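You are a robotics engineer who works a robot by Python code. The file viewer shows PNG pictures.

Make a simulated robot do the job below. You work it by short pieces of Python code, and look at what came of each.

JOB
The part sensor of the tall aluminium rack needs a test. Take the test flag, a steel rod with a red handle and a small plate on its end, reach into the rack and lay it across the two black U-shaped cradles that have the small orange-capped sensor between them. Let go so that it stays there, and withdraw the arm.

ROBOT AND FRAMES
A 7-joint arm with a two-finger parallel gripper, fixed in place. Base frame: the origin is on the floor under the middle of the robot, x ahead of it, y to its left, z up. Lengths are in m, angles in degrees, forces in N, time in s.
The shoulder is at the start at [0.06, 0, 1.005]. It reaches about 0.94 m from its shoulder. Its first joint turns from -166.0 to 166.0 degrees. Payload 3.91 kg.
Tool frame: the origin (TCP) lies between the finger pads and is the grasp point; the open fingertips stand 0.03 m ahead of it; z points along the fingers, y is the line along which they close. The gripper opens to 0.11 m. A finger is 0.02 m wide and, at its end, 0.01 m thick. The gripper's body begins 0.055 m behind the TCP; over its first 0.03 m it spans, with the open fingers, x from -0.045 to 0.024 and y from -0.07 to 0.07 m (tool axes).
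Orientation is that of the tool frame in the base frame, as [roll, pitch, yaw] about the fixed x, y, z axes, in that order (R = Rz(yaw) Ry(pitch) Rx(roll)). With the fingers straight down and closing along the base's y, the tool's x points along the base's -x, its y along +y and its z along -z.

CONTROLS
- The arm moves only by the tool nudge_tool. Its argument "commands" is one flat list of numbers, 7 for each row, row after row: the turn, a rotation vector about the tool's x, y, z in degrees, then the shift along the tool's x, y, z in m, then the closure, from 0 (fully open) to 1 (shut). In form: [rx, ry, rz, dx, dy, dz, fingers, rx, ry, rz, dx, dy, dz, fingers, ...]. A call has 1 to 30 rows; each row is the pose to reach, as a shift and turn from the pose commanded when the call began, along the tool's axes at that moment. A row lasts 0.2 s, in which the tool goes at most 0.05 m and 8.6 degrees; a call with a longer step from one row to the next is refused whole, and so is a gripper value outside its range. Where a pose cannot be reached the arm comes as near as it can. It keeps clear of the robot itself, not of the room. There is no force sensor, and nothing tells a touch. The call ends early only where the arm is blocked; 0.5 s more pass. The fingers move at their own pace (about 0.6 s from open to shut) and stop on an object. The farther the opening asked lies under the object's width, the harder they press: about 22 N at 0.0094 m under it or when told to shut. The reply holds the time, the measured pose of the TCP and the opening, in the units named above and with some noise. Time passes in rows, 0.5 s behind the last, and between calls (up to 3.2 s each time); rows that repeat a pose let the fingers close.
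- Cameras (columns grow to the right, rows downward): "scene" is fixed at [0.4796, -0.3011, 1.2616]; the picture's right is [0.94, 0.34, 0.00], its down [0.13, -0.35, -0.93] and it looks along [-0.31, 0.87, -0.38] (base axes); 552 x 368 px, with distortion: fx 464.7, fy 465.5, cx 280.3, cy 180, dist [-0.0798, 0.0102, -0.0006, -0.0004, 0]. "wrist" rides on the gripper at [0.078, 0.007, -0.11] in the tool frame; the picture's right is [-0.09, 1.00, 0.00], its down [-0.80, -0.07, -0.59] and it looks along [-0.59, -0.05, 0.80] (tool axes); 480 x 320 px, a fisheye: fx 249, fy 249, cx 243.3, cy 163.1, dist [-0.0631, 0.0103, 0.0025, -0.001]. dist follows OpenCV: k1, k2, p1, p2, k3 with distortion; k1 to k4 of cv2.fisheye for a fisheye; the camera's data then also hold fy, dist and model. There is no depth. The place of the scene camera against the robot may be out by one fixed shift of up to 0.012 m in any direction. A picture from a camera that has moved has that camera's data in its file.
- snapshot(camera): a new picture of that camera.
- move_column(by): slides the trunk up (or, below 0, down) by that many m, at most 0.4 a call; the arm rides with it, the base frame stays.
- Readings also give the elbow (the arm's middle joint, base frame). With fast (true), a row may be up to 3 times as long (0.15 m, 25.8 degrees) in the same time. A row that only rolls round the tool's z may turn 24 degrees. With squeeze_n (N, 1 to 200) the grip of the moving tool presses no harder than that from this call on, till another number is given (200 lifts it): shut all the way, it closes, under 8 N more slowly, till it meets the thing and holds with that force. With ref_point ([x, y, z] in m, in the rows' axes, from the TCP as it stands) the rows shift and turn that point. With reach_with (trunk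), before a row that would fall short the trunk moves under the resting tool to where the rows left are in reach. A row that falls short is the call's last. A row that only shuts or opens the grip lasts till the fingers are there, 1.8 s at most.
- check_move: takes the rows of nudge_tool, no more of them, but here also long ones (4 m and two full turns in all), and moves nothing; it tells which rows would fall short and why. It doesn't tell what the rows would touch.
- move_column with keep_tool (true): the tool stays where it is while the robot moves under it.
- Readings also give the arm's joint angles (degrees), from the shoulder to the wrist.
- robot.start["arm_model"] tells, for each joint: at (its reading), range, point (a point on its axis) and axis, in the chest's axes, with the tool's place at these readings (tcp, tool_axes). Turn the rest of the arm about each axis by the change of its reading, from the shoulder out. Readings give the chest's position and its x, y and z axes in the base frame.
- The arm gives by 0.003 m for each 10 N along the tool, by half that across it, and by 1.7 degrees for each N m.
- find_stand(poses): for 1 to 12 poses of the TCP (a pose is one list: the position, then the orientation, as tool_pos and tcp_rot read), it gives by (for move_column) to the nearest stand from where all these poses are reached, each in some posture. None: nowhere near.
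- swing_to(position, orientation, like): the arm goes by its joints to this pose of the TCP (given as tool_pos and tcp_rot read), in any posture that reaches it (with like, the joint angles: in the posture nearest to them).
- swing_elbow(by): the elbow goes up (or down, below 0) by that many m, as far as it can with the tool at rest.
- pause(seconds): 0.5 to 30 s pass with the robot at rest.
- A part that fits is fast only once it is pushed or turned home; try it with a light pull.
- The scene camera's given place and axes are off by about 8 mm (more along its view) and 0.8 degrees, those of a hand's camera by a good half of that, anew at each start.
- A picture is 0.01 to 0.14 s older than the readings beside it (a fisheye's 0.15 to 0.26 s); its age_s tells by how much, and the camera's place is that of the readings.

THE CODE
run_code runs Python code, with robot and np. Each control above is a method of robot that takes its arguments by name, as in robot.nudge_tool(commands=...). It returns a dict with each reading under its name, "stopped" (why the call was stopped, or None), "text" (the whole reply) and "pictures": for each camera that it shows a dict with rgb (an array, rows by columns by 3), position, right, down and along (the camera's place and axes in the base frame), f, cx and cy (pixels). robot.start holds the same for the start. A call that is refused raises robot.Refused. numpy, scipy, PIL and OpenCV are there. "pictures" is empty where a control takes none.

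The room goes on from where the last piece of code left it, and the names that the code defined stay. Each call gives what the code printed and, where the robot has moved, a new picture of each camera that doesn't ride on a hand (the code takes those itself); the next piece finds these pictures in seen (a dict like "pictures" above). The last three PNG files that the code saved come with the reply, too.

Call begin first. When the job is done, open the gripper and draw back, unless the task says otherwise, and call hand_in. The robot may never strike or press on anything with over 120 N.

Request:
begin()

```text
The code runs in /workdir/runs/start0.
time: 0.0
tool_pos: [-0.0596, 0.4331, 1.1214]
tcp_rot: [-180.0, -0.1, 179.9]
grip_width: 0.1101
joint angles: [-96.8, 9.7, 9.9, 94.2, -1.7, 76.3, 107.0]
elbow: [0.0397, 0.0956, 1.3732]
trunk travel left (down, up): [-0.45, 0.16]
chest position: [-0.0003, 0.0011, 1.0051]
chest axes: [[1.0, 0.0002, 0.0], [-0.0002, 1.0, -0.0002], [0.0, 0.0002, 1.0]]
at 0 s; pictures: scene
```

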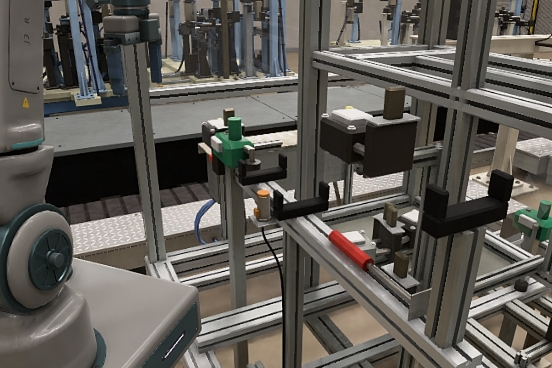

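```python
import pprint
from PIL import Image
s=robot.start
for k,v in s.items():
    if k!='pictures': print(k, v)
print({k:{a:b for a,b in p.items() if a!='rgb'} for k,p in s['pictures'].items()})
r=robot.snapshot(camera='wrist')
print(r['text'])
p=r['pictures']['wrist']
print({a:b for a,b in p.items() if a!='rgb'})
Image.fromarray(p['rgb']).resize((960,640),Image.LANCZOS).save('w.png')
Image.fromarray(s['pictures']['scene']['rgb']).resize((1656,1104),Image.LANCZOS).save('s.png')
```

```text
stopped None
text time: 0.0
tool_pos: [-0.0596, 0.4331, 1.1214]
tcp_rot: [-180.0, -0.1, 179.9]
grip_width: 0.1101
joint angles: [-96.8, 9.7, 9.9, 94.2, -1.7, 76.3, 107.0]
elbow: [0.0397, 0.0956, 1.3732]
trunk travel left (down, up): [-0.45, 0.16]
chest position: [-0.0003, 0.0011, 1.0051]
chest axes: [[1.0, 0.0002, 0.0], [-0.0002, 1.0, -0.0002], [0.0, 0.0002, 1.0]]
time 0.0
tool_pos [-0.0596, 0.4331, 1.1214]
tcp_rot [-180.0, -0.1, 179.9]
grip_width 0.1101
joint angles [-96.8, 9.7, 9.9, 94.2, -1.7, 76.3, 107.0]
elbow [0.0397, 0.0956, 1.3732]
trunk travel left (down, up) [-0.45, 0.16]
chest position [-0.0003, 0.0011, 1.0051]
chest axes [[1.0, 0.0002, 0.0], [-0.0002, 1.0, -0.0002], [0.0, 0.0002, 1.0]]
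arm_model {'at': [-96.81, 9.68, 9.9, 94.18, -1.72, 76.28, 106.98], 'range': [[-164.0, 164.0], [-84.0, 118.0], [-147.0, 147.0], [2.0, 147.0], [-164.0, 164.0], [-115.0, 115.0], [-172.0, 172.0]], 'point': [[0.06, -0.0002, -0.1599], [0.06, -0.0002, 0.0001], [0.0578, 0.0188, 0.1124], [0.0417, 0.0989, 0.3684], [0.0084, 0.2118, 0.3786], [-0.0592, 0.433, 0.3222], [-0.0591, 0.433, 0.2522]], 'axis': [[0.0, 0.0002, -1.0], [-0.9929, -0.1186, 0.0], [-0.0199, 0.1668, 0.9858], [-0.9581, -0.2851, 0.0289], [-0.2837, 0.9292, -0.237], [-0.9564, -0.292, -0.0002], [0.0001, 0.0004, -1.0]], 'slides': [False, False, False, False, False, False, False], 'tcp': [-0.0591, 0.433, 0.1172], 'tool_axes': [[-1.0, 0.0, -0.0001], [0.0, 1.0, 0.0004], [0.0001, 0.0004, -1.0]]}
{'scene': {'position': array([ 0.4796, -0.3011,  1.2616]), 'right': array([0.9409, 0.3388, 0.    ]), 'down': array([ 0.1276, -0.3543, -0.9264]), 'along': array([-0.3138,  0.8716, -0.3766]), 'f': 464.7, 'cx': 280.3, 'cy': 180.0, 'fy': 465.5, 'dist': array([-0.0798,  0.0102, -0.0006, -0.0004,  0.    ]), 'model': 'radial', 'age_s': 0.04}, 'wrist': {'position': array([-0.1383,  0.4406,  1.233 ]), 'right': array([ 8.810e-02,  9.961e-01, -4.000e-04]), 'down': array([ 0.8023, -0.0708,  0.5929]), 'along': array([ 0.5905, -0.0526, -0.8054]), 'f': 249.0, 'cx': 243.3, 'cy': 163.1, 'fy': 249.0, 'dist': array([-0.0631,  0.0103,  0.0025, -0.001 ]), 'model': 'fisheye', 'age_s': 0.25}}
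taken
{'position': array([-0.1383,  0.4406,  1.233 ]), 'right': array([ 8.810e-02,  9.961e-01, -4.000e-04]), 'down': array([ 0.8023, -0.0708,  0.5929]), 'along': array([ 0.5905, -0.0526, -0.8054]), 'f': 249.0, 'cx': 243.3, 'cy': 163.1, 'fy': 249.0, 'dist': array([-0.0631,  0.0103,  0.0025, -0.001 ]), 'model': 'fisheye', 'age_s': 0.25}
at 0 s; pictures: w.png, s.png
```

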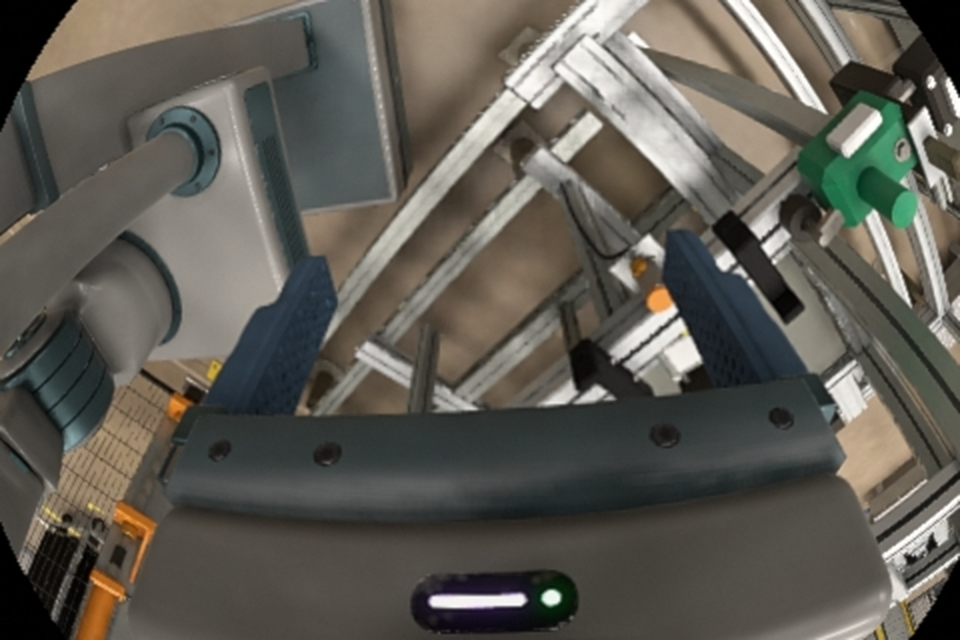

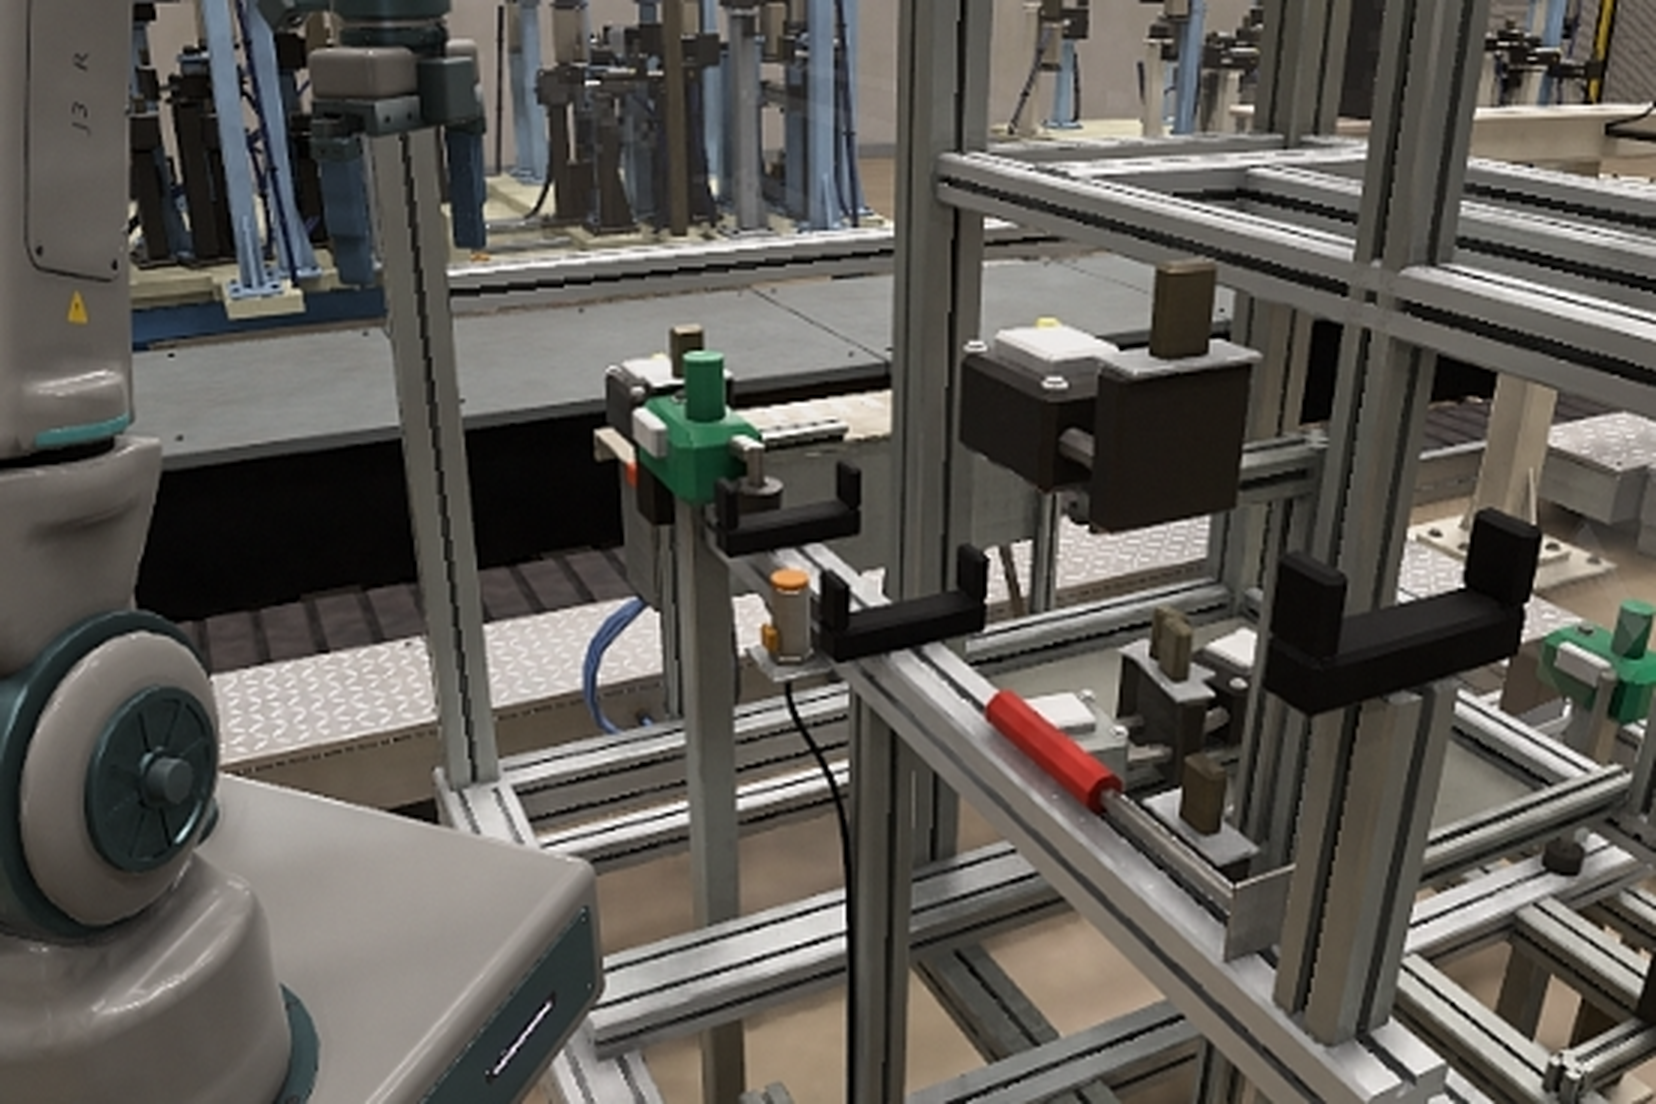

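```python
import cv2
from scipy.spatial.transform import Rotation as Rot
np.set_printoptions(precision=4,suppress=True,linewidth=150)
def K(p): return np.array([[p['f'],0,p['cx']],[0,p['fy'],p['cy']],[0,0,1.]])
def Rc(p): return np.array([p['right'],p['down'],p['along']]).T
def ray(p,uv):
    pts=np.array(uv,float).reshape(-1,1,2)
    if p['model']=='fisheye':
        x=(uv[0]-p['cx'])/p['f']; y=(uv[1]-p['cy'])/p['fy']
        td=np.hypot(x,y); k=p['dist']; t=td
        for i in range(30):
            t=t-(t*(1+k[0]*t**2+k[1]*t**4+k[2]*t**6+k[3]*t**8)-td)/(1+3*k[0]*t**2+5*k[1]*t**4+7*k[2]*t**6+9*k[3]*t**8)
        d=np.array([np.sin(t)*x/max(td,1e-9),np.sin(t)*y/max(td,1e-9),np.cos(t)])
    else:
        n=cv2.undistortPoints(pts,K(p),np.array(p['dist'])).ravel()
        d=np.array([n[0],n[1],1.])
    d=Rc(p)@d
    return np.array(p['position']),d/np.linalg.norm(d)
def proj(p,X):
    X=np.array(X,float).reshape(-1,3)
    c=(X-p['position'])@Rc(p)
    if p['model']=='fisheye':
        r=np.hypot(c[:,0],c[:,1]); t=np.arctan2(r,c[:,2]); k=p['dist']
        td=t*(1+k[0]*t**2+k[1]*t**4+k[2]*t**6+k[3]*t**8)
        return np.c_[p['cx']+p['f']*td*c[:,0]/np.maximum(r,1e-9),p['cy']+p['fy']*td*c[:,1]/np.maximum(r,1e-9)]
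    return cv2.projectPoints(c,np.zeros(3),np.zeros(3),K(p),np.array(p['dist']))[0].reshape(-1,2)
def tri(obs):
    A=np.zeros((3,3));b=np.zeros(3);rs=[]
    for p,uv in obs:
        o,d=ray(p,uv);M=np.eye(3)-np.outer(d,d);A+=M;b+=M@o;rs.append((o,M))
    X=np.linalg.solve(A,b)
    return X,np.array([np.linalg.norm(M@(X-o)) for o,M in rs])
def onz(p,uv,z):
    o,d=ray(p,uv);return o+d*(z-o[2])/d[2]
S0=robot.start['pictures']['scene'];W0=p
def u(x,y,k): return ((x+.5)/k-.5,(y+.5)/k-.5)
print('cap',tri([(S0,u(789,578,3)),(W0,u(658,299,2))]))
print('green',tri([(S0,u(704,357,3)),(W0,u(903,209,2))]))
print('far cradle near prong',tri([(S0,u(727,482,3)),(W0,u(728,224,2))]))
print('far cradle far prong',tri([(S0,u(849,464,3)),(W0,u(795,310,2))]))
print('near cradle near prong',tri([(S0,u(833,575,3)),(W0,u(582,355,2))]))
def crop(p,box,k,name):
    im=Image.fromarray(p['rgb']).crop(box); im=im.resize((im.width*k,im.height*k),Image.BICUBIC); im.save(name); return im
crop(S0,(190,100,350,250),7,'a.png')
crop(S0,(300,150,540,368),5,'b.png')
crop(W0,(260,20,480,220),5,'c.png')
```

```text
cap (array([0.1226, 0.5809, 0.8476]), array([0.003, 0.003]))
green (array([-0.0272,  0.7614,  0.9588]), array([0.003, 0.003]))
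far cradle near prong (array([0.0376, 0.636 , 0.8853]), array([0.0103, 0.0103]))
far cradle far prong (array([0.1184, 0.7215, 0.8898]), array([0.0011, 0.0011]))
near cradle near prong (array([0.1738, 0.5092, 0.8777]), array([0.0096, 0.0096]))
at 0 s; pictures: a.png, b.png, c.png
```

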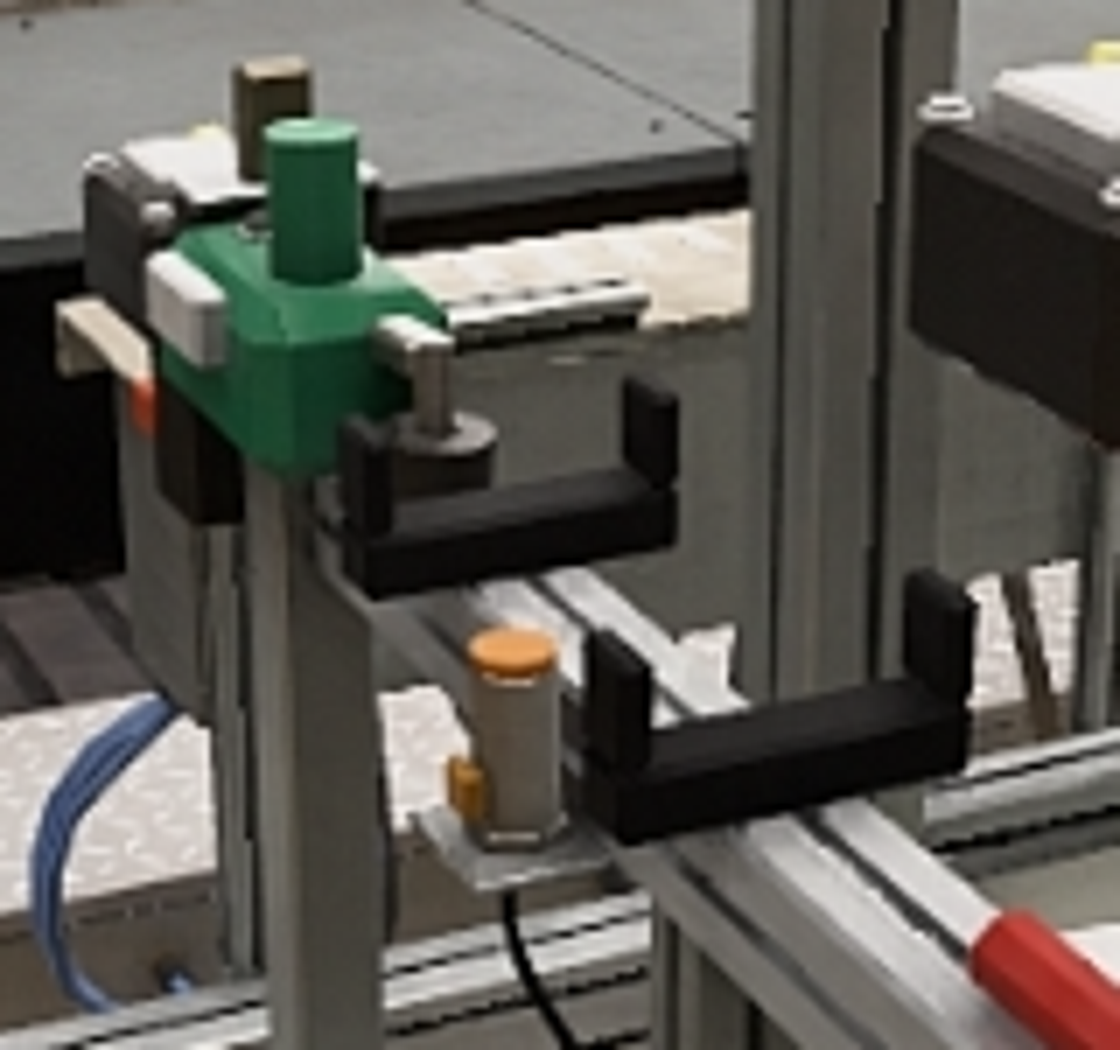

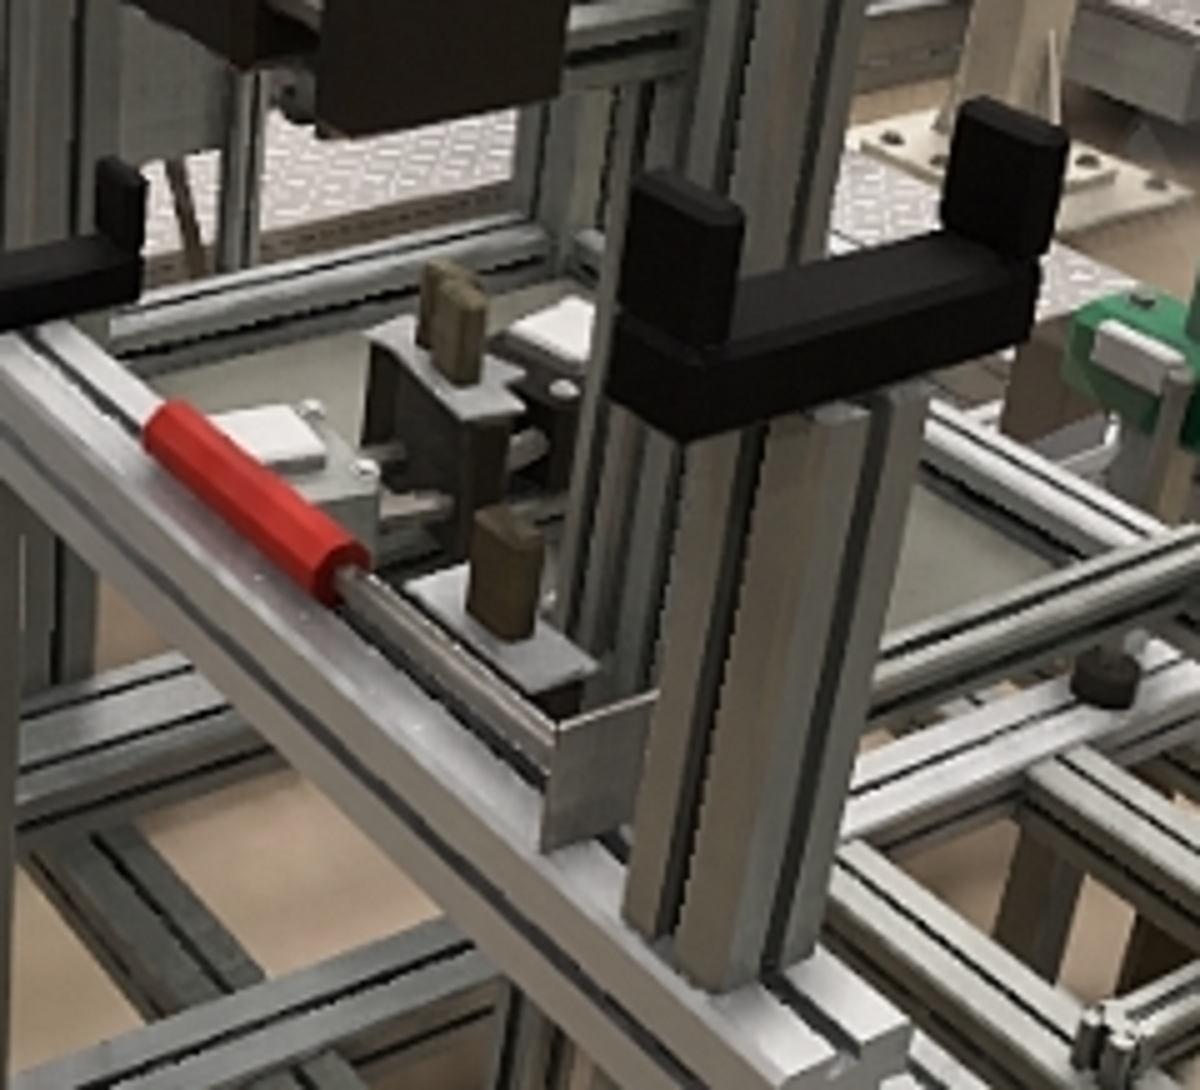

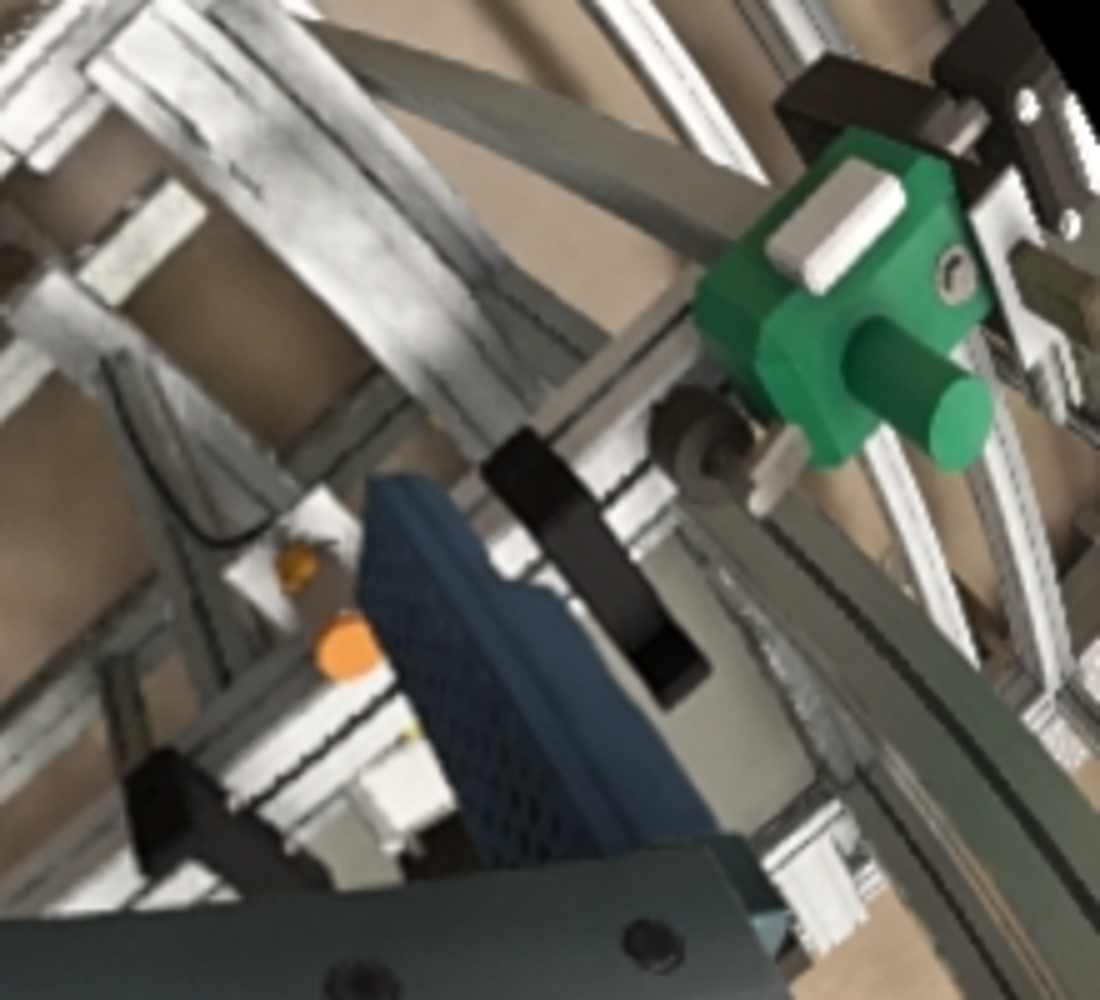

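```python
st={'r':robot.start}
def pose(r=None):
    r=r or st['r']
    return np.array(r['tool_pos']),Rot.from_euler('xyz',r['tcp_rot'],degrees=True).as_matrix()
def rows_to(P,R,g,step=0.03,ang=6,hold=1,nmin=1):
    p0,R0=pose()
    d=R0.T@(np.array(P)-p0); rv=Rot.from_matrix(R0.T@R).as_rotvec(degrees=True)
    n=int(max(nmin,np.ceil(np.linalg.norm(d)/step),np.ceil(np.linalg.norm(rv)/ang)))
    rows=[list(rv*i/n)+list(d*i/n)+[g] for i in range(1,n+1)]
    rows+= [rows[-1]]*hold
    return rows
def flat(rows): return [float(x) for r in rows for x in r]
def show(r):
    print('t',r['time'],'pos',r['tool_pos'],'rot',r['tcp_rot'],'w',r['grip_width'],'stop',r['stopped'],'\n  q',r['joint angles'],'elbow',r['elbow'])
def go(P,R,g,step=0.03,ang=6,hold=1,nmin=1,**kw):
    rows=rows_to(P,R,g,step,ang,hold,nmin)
    assert len(rows)<=30,len(rows)
    r=robot.nudge_tool(commands=flat(rows),**kw); st['r']=r; show(r); return r
def chk(P,R,g=0):
    r=robot.check_move(commands=flat(rows_to(P,R,g,0.04,8,0))); print(r['text']); return r
def frame(z,x):
    z=np.array(z,float);z/=np.linalg.norm(z);x=np.array(x,float);x=x-z*(x@z);x/=np.linalg.norm(x)
    return np.array([x,np.cross(z,x),z]).T
A=np.array([1,-1,0])/2**.5;B=np.array([1,1,0])/2**.5;Z=np.array([0,0,1.])
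def snap(name=None,k=2,cam='wrist'):
    p=robot.snapshot(camera=cam)['pictures'][cam]
    if name: Image.fromarray(p['rgb']).resize((p['rgb'].shape[1]*k,p['rgb'].shape[0]*k),Image.BICUBIC).save(name)
    return p
def d2r(x): return np.radians(x)
R1=frame(B*np.sin(d2r(35))-Z*np.cos(d2r(35)),-B)
chk([0.0,0.42,1.13],R1)
r=go([0.0,0.42,1.13],R1,0)
robot.pause(seconds=0.5)
W1=snap('w1.png',3)
```

```text
every row is in reach
t 3.2 pos [0.0006, 0.4217, 1.1307] rot [-179.9, 35.2, -134.7] w 0.1101 stop None 
  q [-116.4, -1.9, -3.3, 112.5, -37.9, 60.7, 84.4] elbow [0.0482, 0.0233, 1.3846]
at 4 s; pictures: scene, w1.png
```

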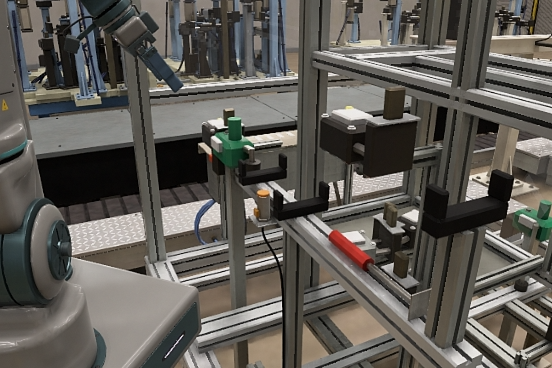

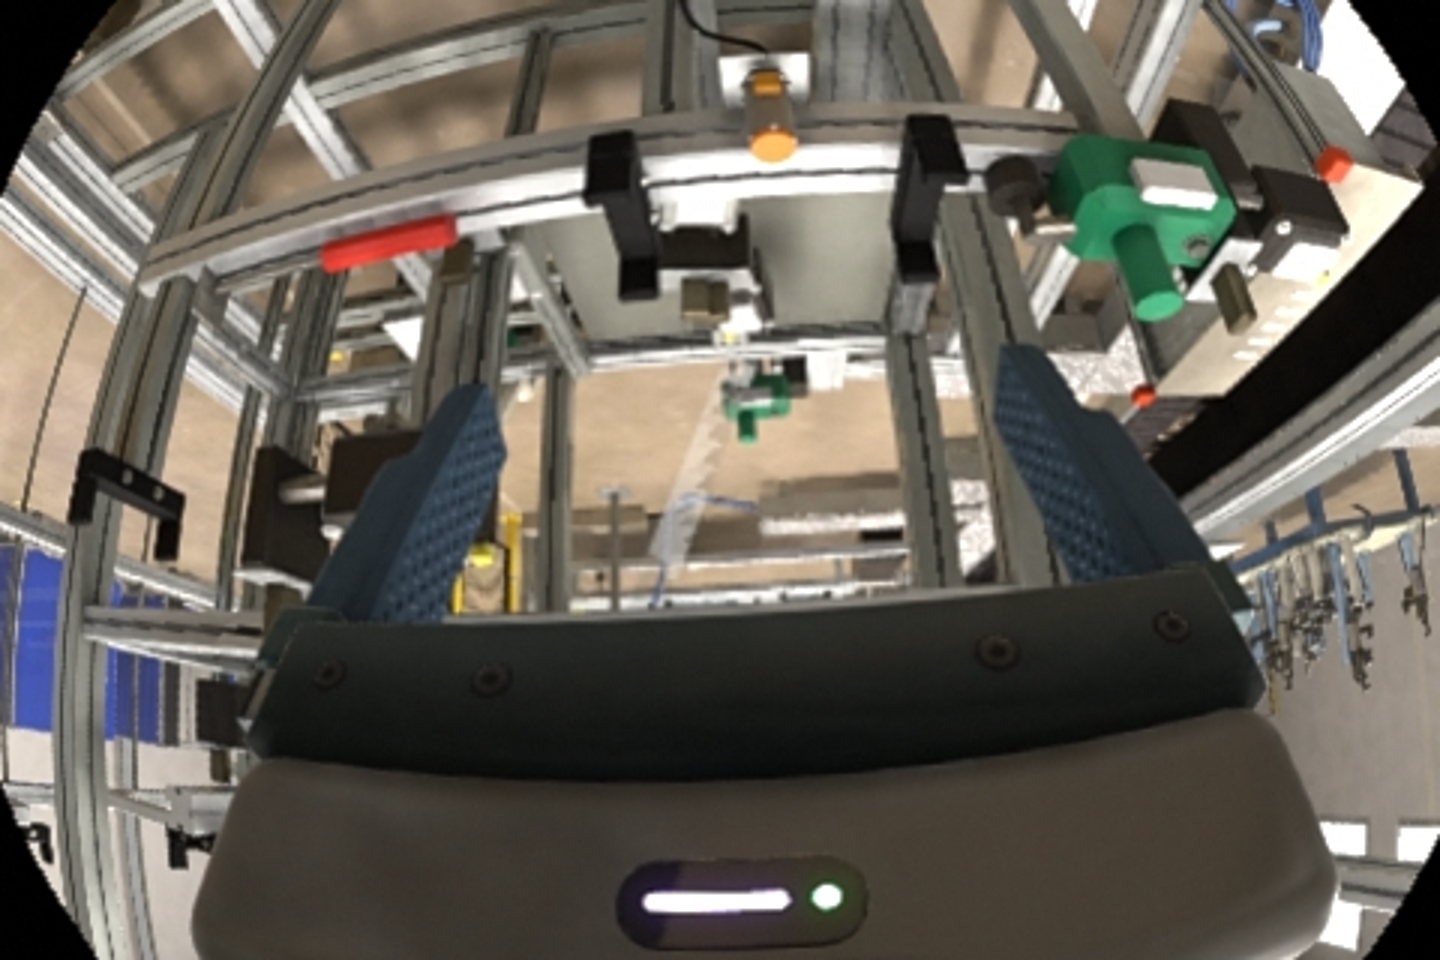

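```python
def ab(X): X=np.array(X); return np.array([X@A,X@B,X[2]])
def xyz(a,b,z): return a*A+b*B+z*Z
def T(name,*obs):
    X,e=tri(obs); print(name,'abz',ab(X),'xyz',X,'err',e); return X
T('cap',(S0,u(789,578,3)),(W0,u(658,299,2)),(W1,u(773,146,3)))
T('cap w',(W0,u(658,299,2)),(W1,u(773,146,3)))
T('green',(S0,u(704,357,3)),(W0,u(903,209,2)),(W1,u(1157,304,3)))
T('handle far end',(S0,u(998,703,3)),(W1,u(455,230,3)))
T('handle near end',(S0,u(1105,795,3)),(W1,u(325,258,3)))
T('big cradle near prong',(S0,u(1310,562,3)),(W1,u(80,520,3)))
T('big cradle far prong',(S0,u(1508,517,3)),(W1,u(165,558,3)))
P=xyz(-0.10,0.32,1.15)
chk(P,R1)
```

```text
cap abz [-0.3234  0.4973  0.8478] xyz [0.123  0.5804 0.8478] err [0.0031 0.003  0.0007]
cap w abz [-0.3226  0.5052  0.841 ] xyz [0.1291 0.5854 0.841 ] err [0.0009 0.0009]
green abz [-0.5562  0.5189  0.9583] xyz [-0.0264  0.7602  0.9583] err [0.0027 0.0038 0.0023]
handle far end abz [-0.0994  0.5416  0.8427] xyz [0.3127 0.4533 0.8427] err [0.0018 0.0018]
handle near end abz [0.0156 0.5416 0.8412] xyz [0.394  0.372  0.8412] err [0.0015 0.0015]
big cradle near prong abz [0.1913 0.492  1.0563] xyz [0.4832 0.2127 1.0563] err [0.0006 0.0006]
big cradle far prong abz [0.193  0.5984 1.0576] xyz [0.5596 0.2867 1.0576] err [0.0008 0.0008]
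every row is in reach
at 4 s; pictures: scene
```

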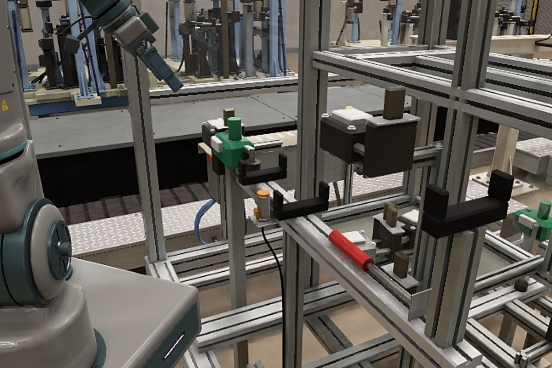

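```python
r=go(xyz(-0.10,0.34,1.12),R1,0)
robot.pause(seconds=0.5)
W2=snap('w2.png',3)
```

```text
t 5.6 pos [0.1681, 0.3098, 1.1188] rot [179.9, 35.1, -135.1] w 0.1101 stop None 
  q [-113.5, -25.4, -20.8, 132.8, -43.8, 53.7, 69.2] elbow [0.125, -0.1153, 1.3654]
at 6 s; pictures: scene, w2.png
```

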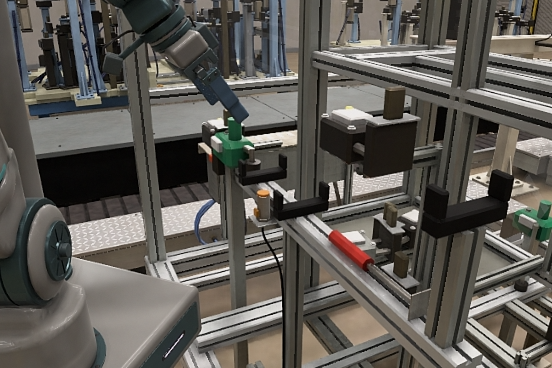

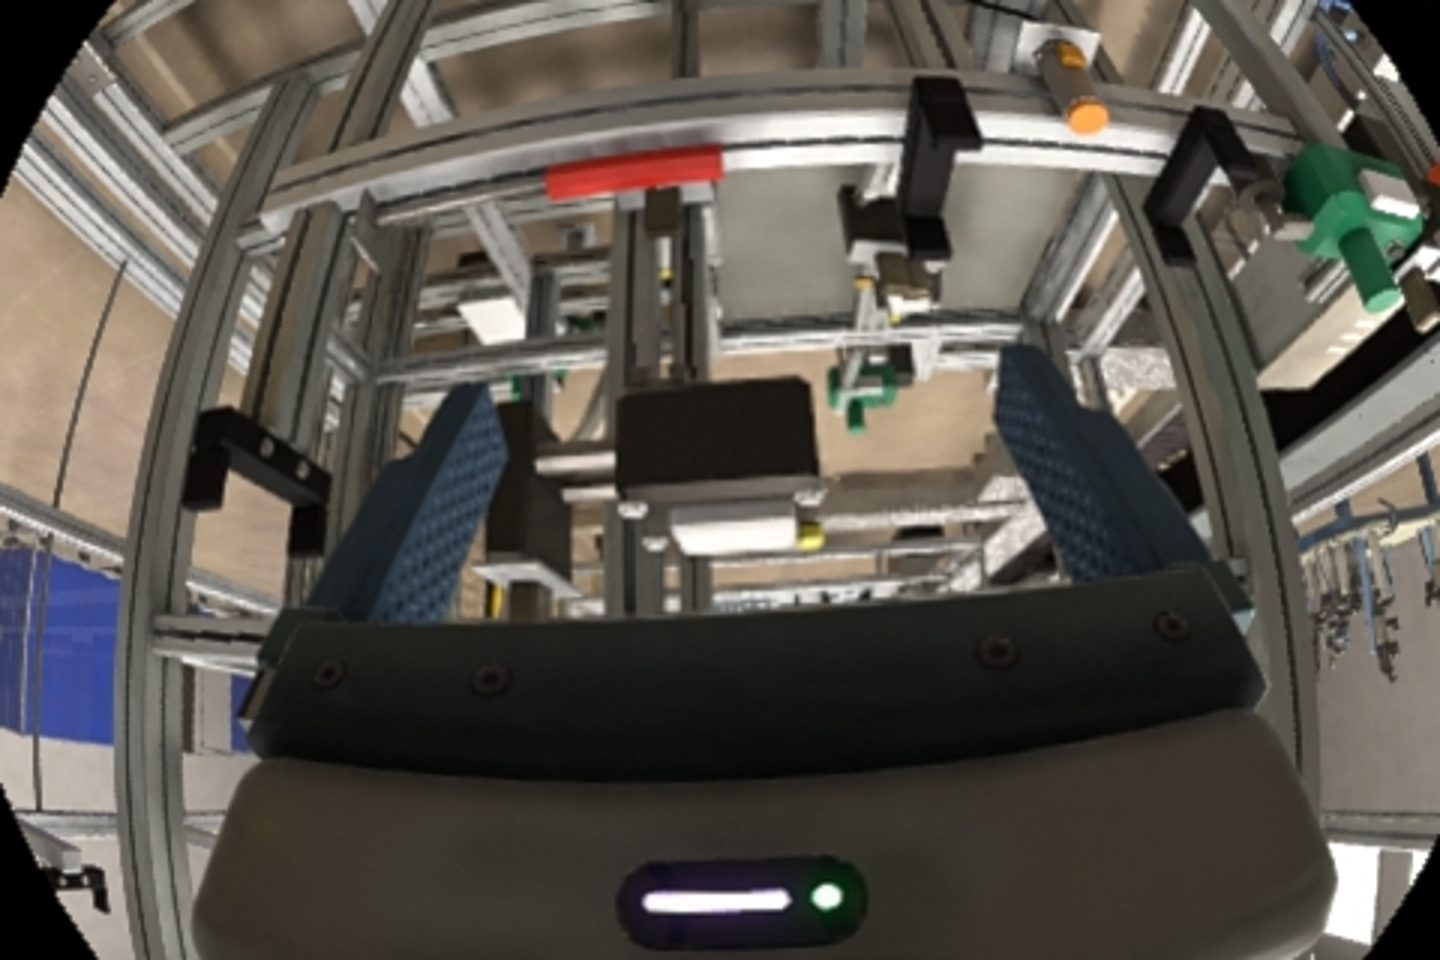

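```python
T('cap',(W0,u(658,299,2)),(W1,u(773,146,3)),(W2,u(1087,114,3)))
T('handle far end',(W1,u(455,230,3)),(W2,u(722,162,3)))
T('handle near end',(W1,u(325,258,3)),(W2,u(548,184,3)))
T('bolt1',(S0,u(975,347,3)),(W2,u(808,498,3)))
T('bolt2',(S0,u(1054,383,3)),(W2,u(632,510,3)))
T('plate corner',(S0,u(1100,368,3)),(W2,u(533,563,3)))
T('plate corner b',(S0,u(1132,375,3)),(W2,u(475,570,3)))
T('block bottom',(S0,u(961,443,3)),(W2,u(806,377,3)))
T('block bottom2',(S0,u(1048,490,3)),(W2,u(618,395,3)))
T('flag plate top near',(S0,u(1234,884,3)),(W2,u(352,232,3)))
T('flag plate bot near',(S0,u(1226,962,3)),(W2,u(367,188,3)))
T('yellow',(S0,u(1046,322,3)),(W2,u(812,538,3)))
T('big cradle near prong',(W2,u(202,505,3)),(W1,u(80,520,3)))
crop(W2,(90,30,270,110),8,'a.png')
crop(W2,(280,0,460,110),8,'b.png')
crop(S0,(290,0,552,200),5,'c.png')
```

```text
cap abz [-0.3227  0.5049  0.841 ] xyz [0.1289 0.5852 0.841 ] err [0.001  0.0007 0.0004]
handle far end abz [-0.0928  0.5557  0.8334] xyz [0.3273 0.4585 0.8334] err [0.0005 0.0005]
handle near end abz [0.017  0.5456 0.8416] xyz [0.3978 0.3738 0.8416] err [0.0014 0.0014]
bolt1 abz [-0.1225  0.5284  1.0651] xyz [0.287  0.4602 1.0651] err [0.0012 0.0012]
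bolt2 abz [-0.0428  0.53    1.064 ] xyz [0.3445 0.4051 1.064 ] err [0.0014 0.0014]
plate corner abz [0.0034 0.5256 1.0857] xyz [0.3741 0.3692 1.0857] err [0.003 0.003]
plate corner b abz [0.0318 0.5237 1.0888] xyz [0.3928 0.3478 1.0888] err [0.0024 0.0024]
block bottom abz [-0.1268  0.5239  1.0069] xyz [0.2809 0.4601 1.0069] err [0.0015 0.0015]
block bottom2 abz [-0.0369  0.5264  1.0068] xyz [0.3462 0.3983 1.0068] err [0.0016 0.0016]
flag plate top near abz [0.1433 0.5223 0.8698] xyz [0.4707 0.268  0.8698] err [0.0007 0.0007]
flag plate bot near abz [0.1447 0.5245 0.8263] xyz [0.4732 0.2686 0.8263] err [0.0027 0.0027]
yellow abz [-0.1254  0.5776  1.0726] xyz [0.3197 0.4971 1.0726] err [0.0004 0.0004]
big cradle near prong abz [0.1981 0.4967 1.0554] xyz [0.4913 0.2111 1.0554] err [0.0014 0.0014]
at 6 s; pictures: a.png, b.png, c.png
```

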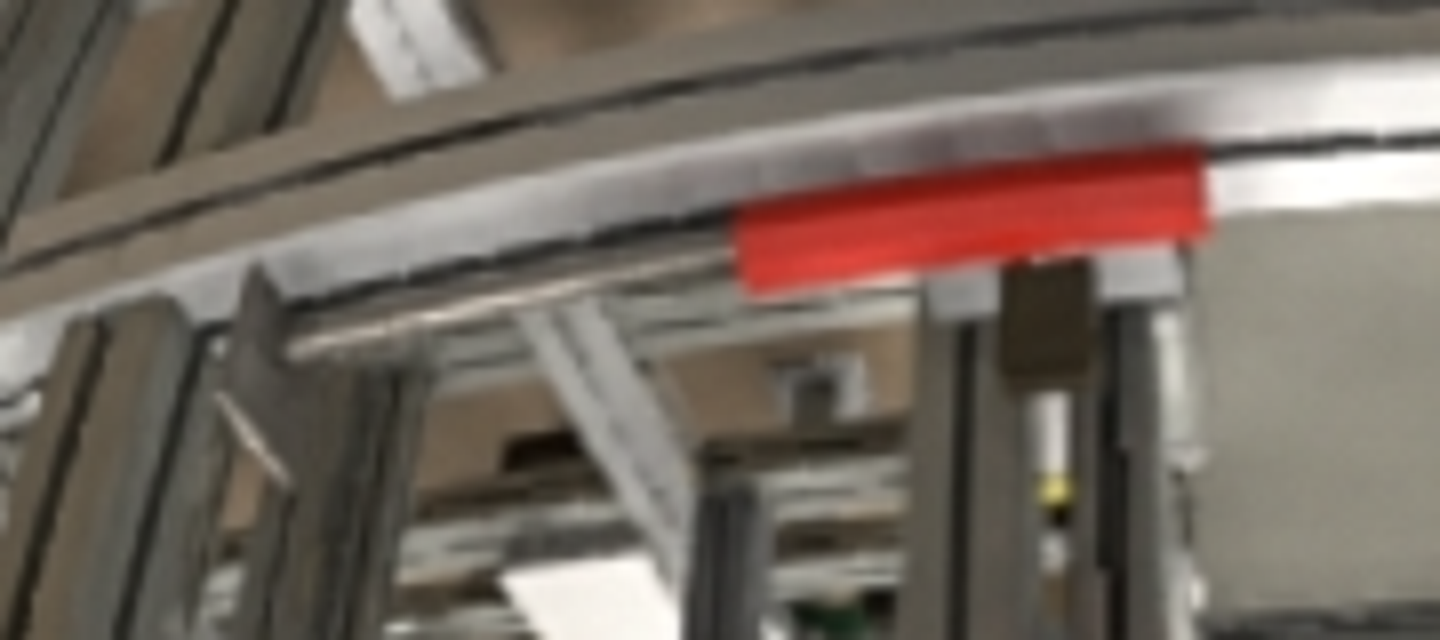

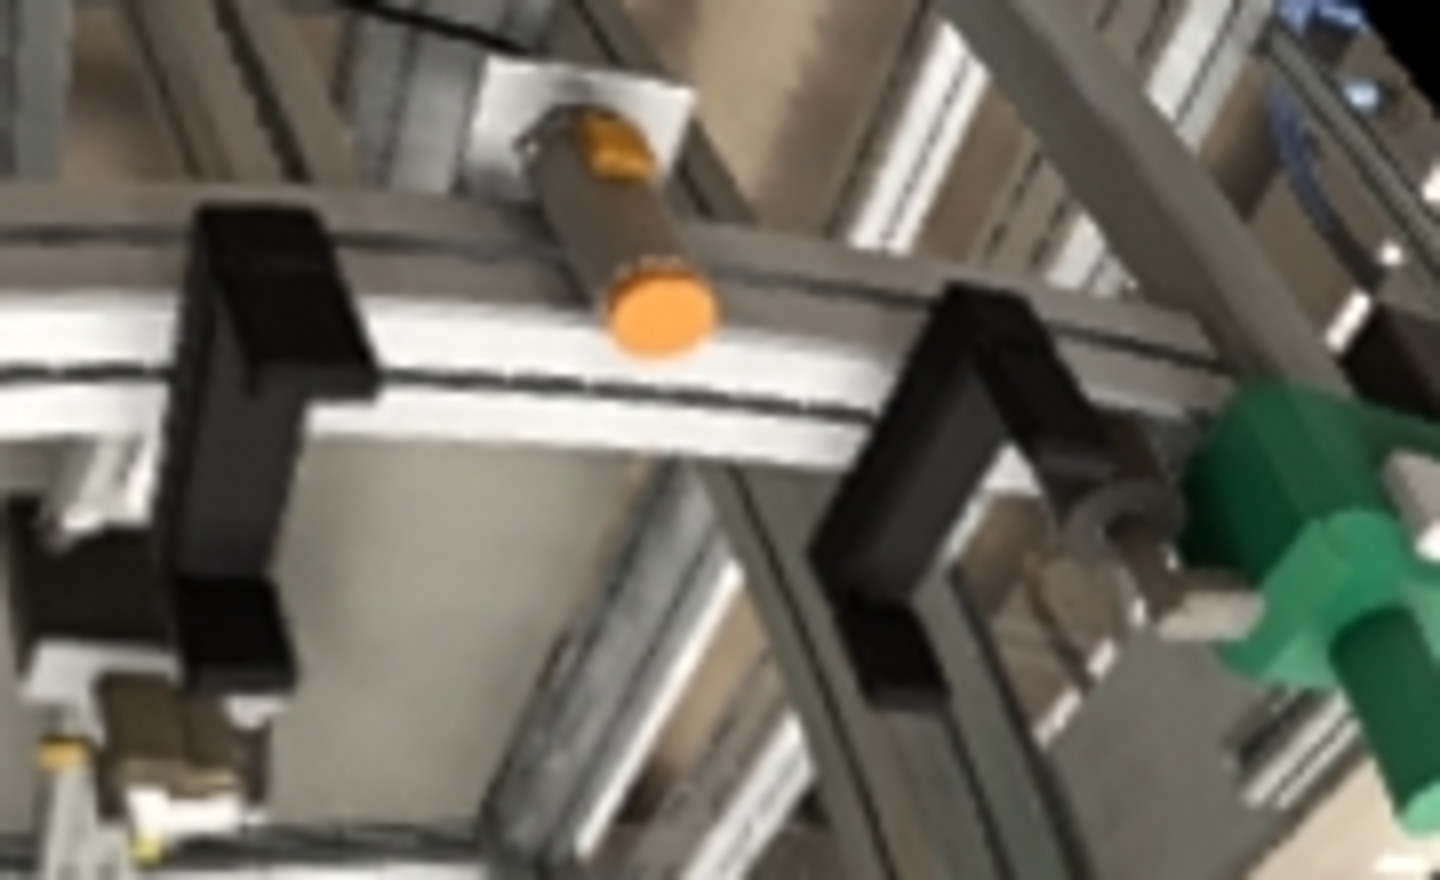

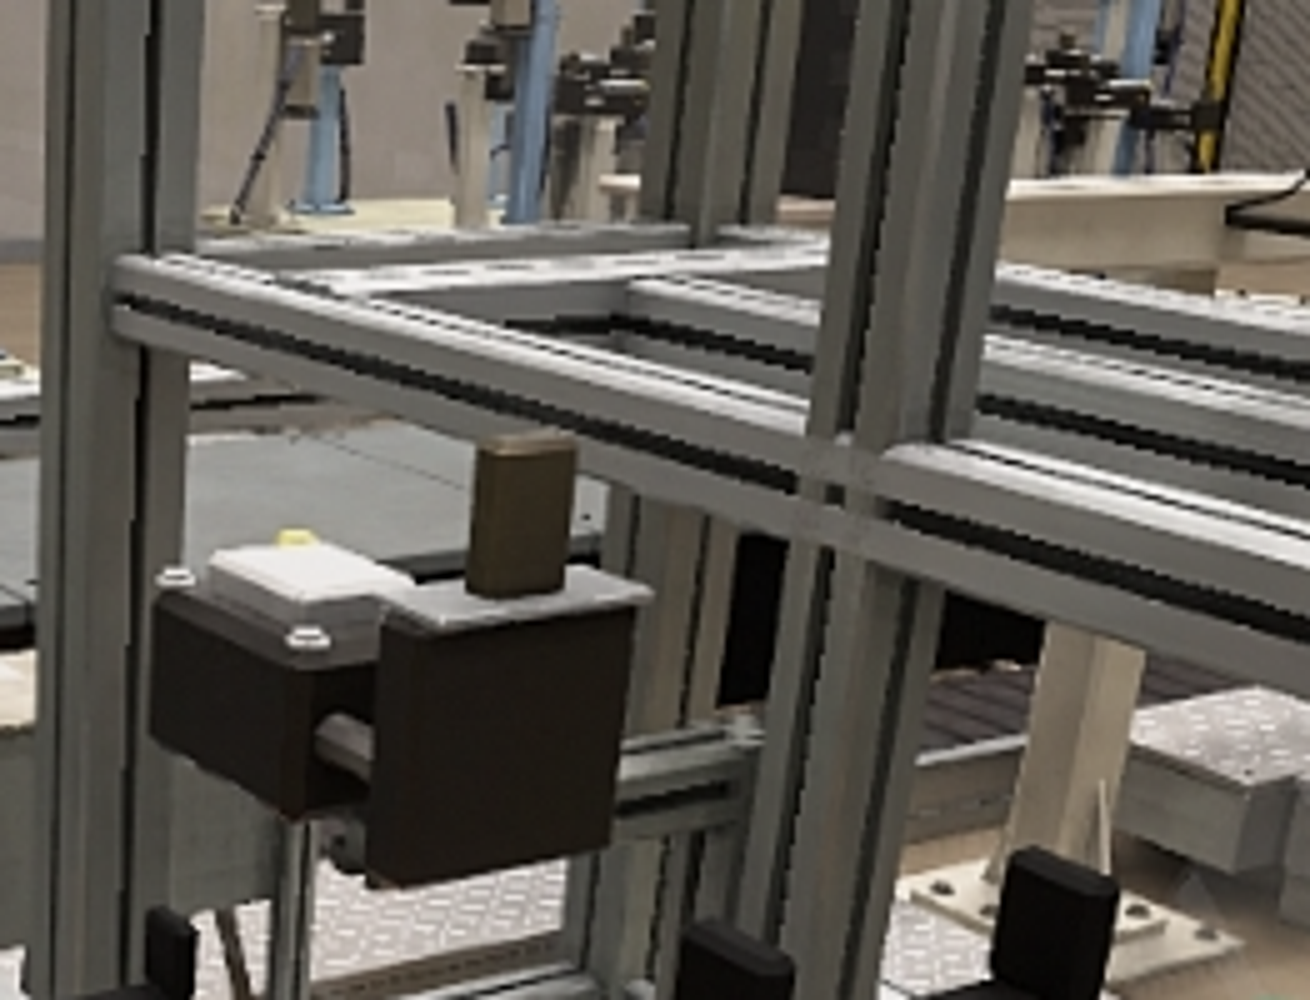

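```python
Pm=xyz(-0.12,0.36,0.99)
v=Pm-S0['position']; v[2]=0; v/=np.linalg.norm(v)
xr=np.cross(Z,v)  # to the picture's left
R2=frame(-Z,xr); print(xr)
chk(Pm,R2)
r=go(Pm,R2,0)
robot.pause(seconds=0.5)
def overlay_tool(p,P,R,plane,name,box,k=5):
    im=np.array(Image.fromarray(p['rgb']).resize((p['rgb'].shape[1]*k,p['rgb'].shape[0]*k),Image.BICUBIC))
    for h in np.arange(-0.12,0.121,0.02):
        for z in np.arange(-0.28,0.041,0.02):
            t=np.array([h,0,z]) if plane=='x' else np.array([0,h,z])
            q=(proj(p,P+R@t)[0]+.5)*k-.5
            col=(255,0,0) if abs(h)<1e-6 or abs(z/0.1-round(z/0.1))<1e-6 else (255,255,0)
            cv2.circle(im,(int(round(q[0])),int(round(q[1]))),3,col,-1)
    Image.fromarray(im).crop([b*k for b in box]).save(name)
G1=snap(cam='scene'); PG1=pose()
overlay_tool(G1,*PG1,'x','a.png',(100,0,360,230))
W3=snap('w3.png',3)
```

```text
[-0.9002 -0.4355  0.    ]
every row is in reach
t 8.3 pos [0.1725, 0.3397, 0.989] rot [179.8, -0.2, -154.4] w 0.1101 stop None 
  q [-113.4, 4.6, -43.5, 124.8, 4.2, 52.0, 41.7] elbow [0.0606, 0.0627, 1.379]
at 9 s; pictures: scene, a.png, w3.png
```

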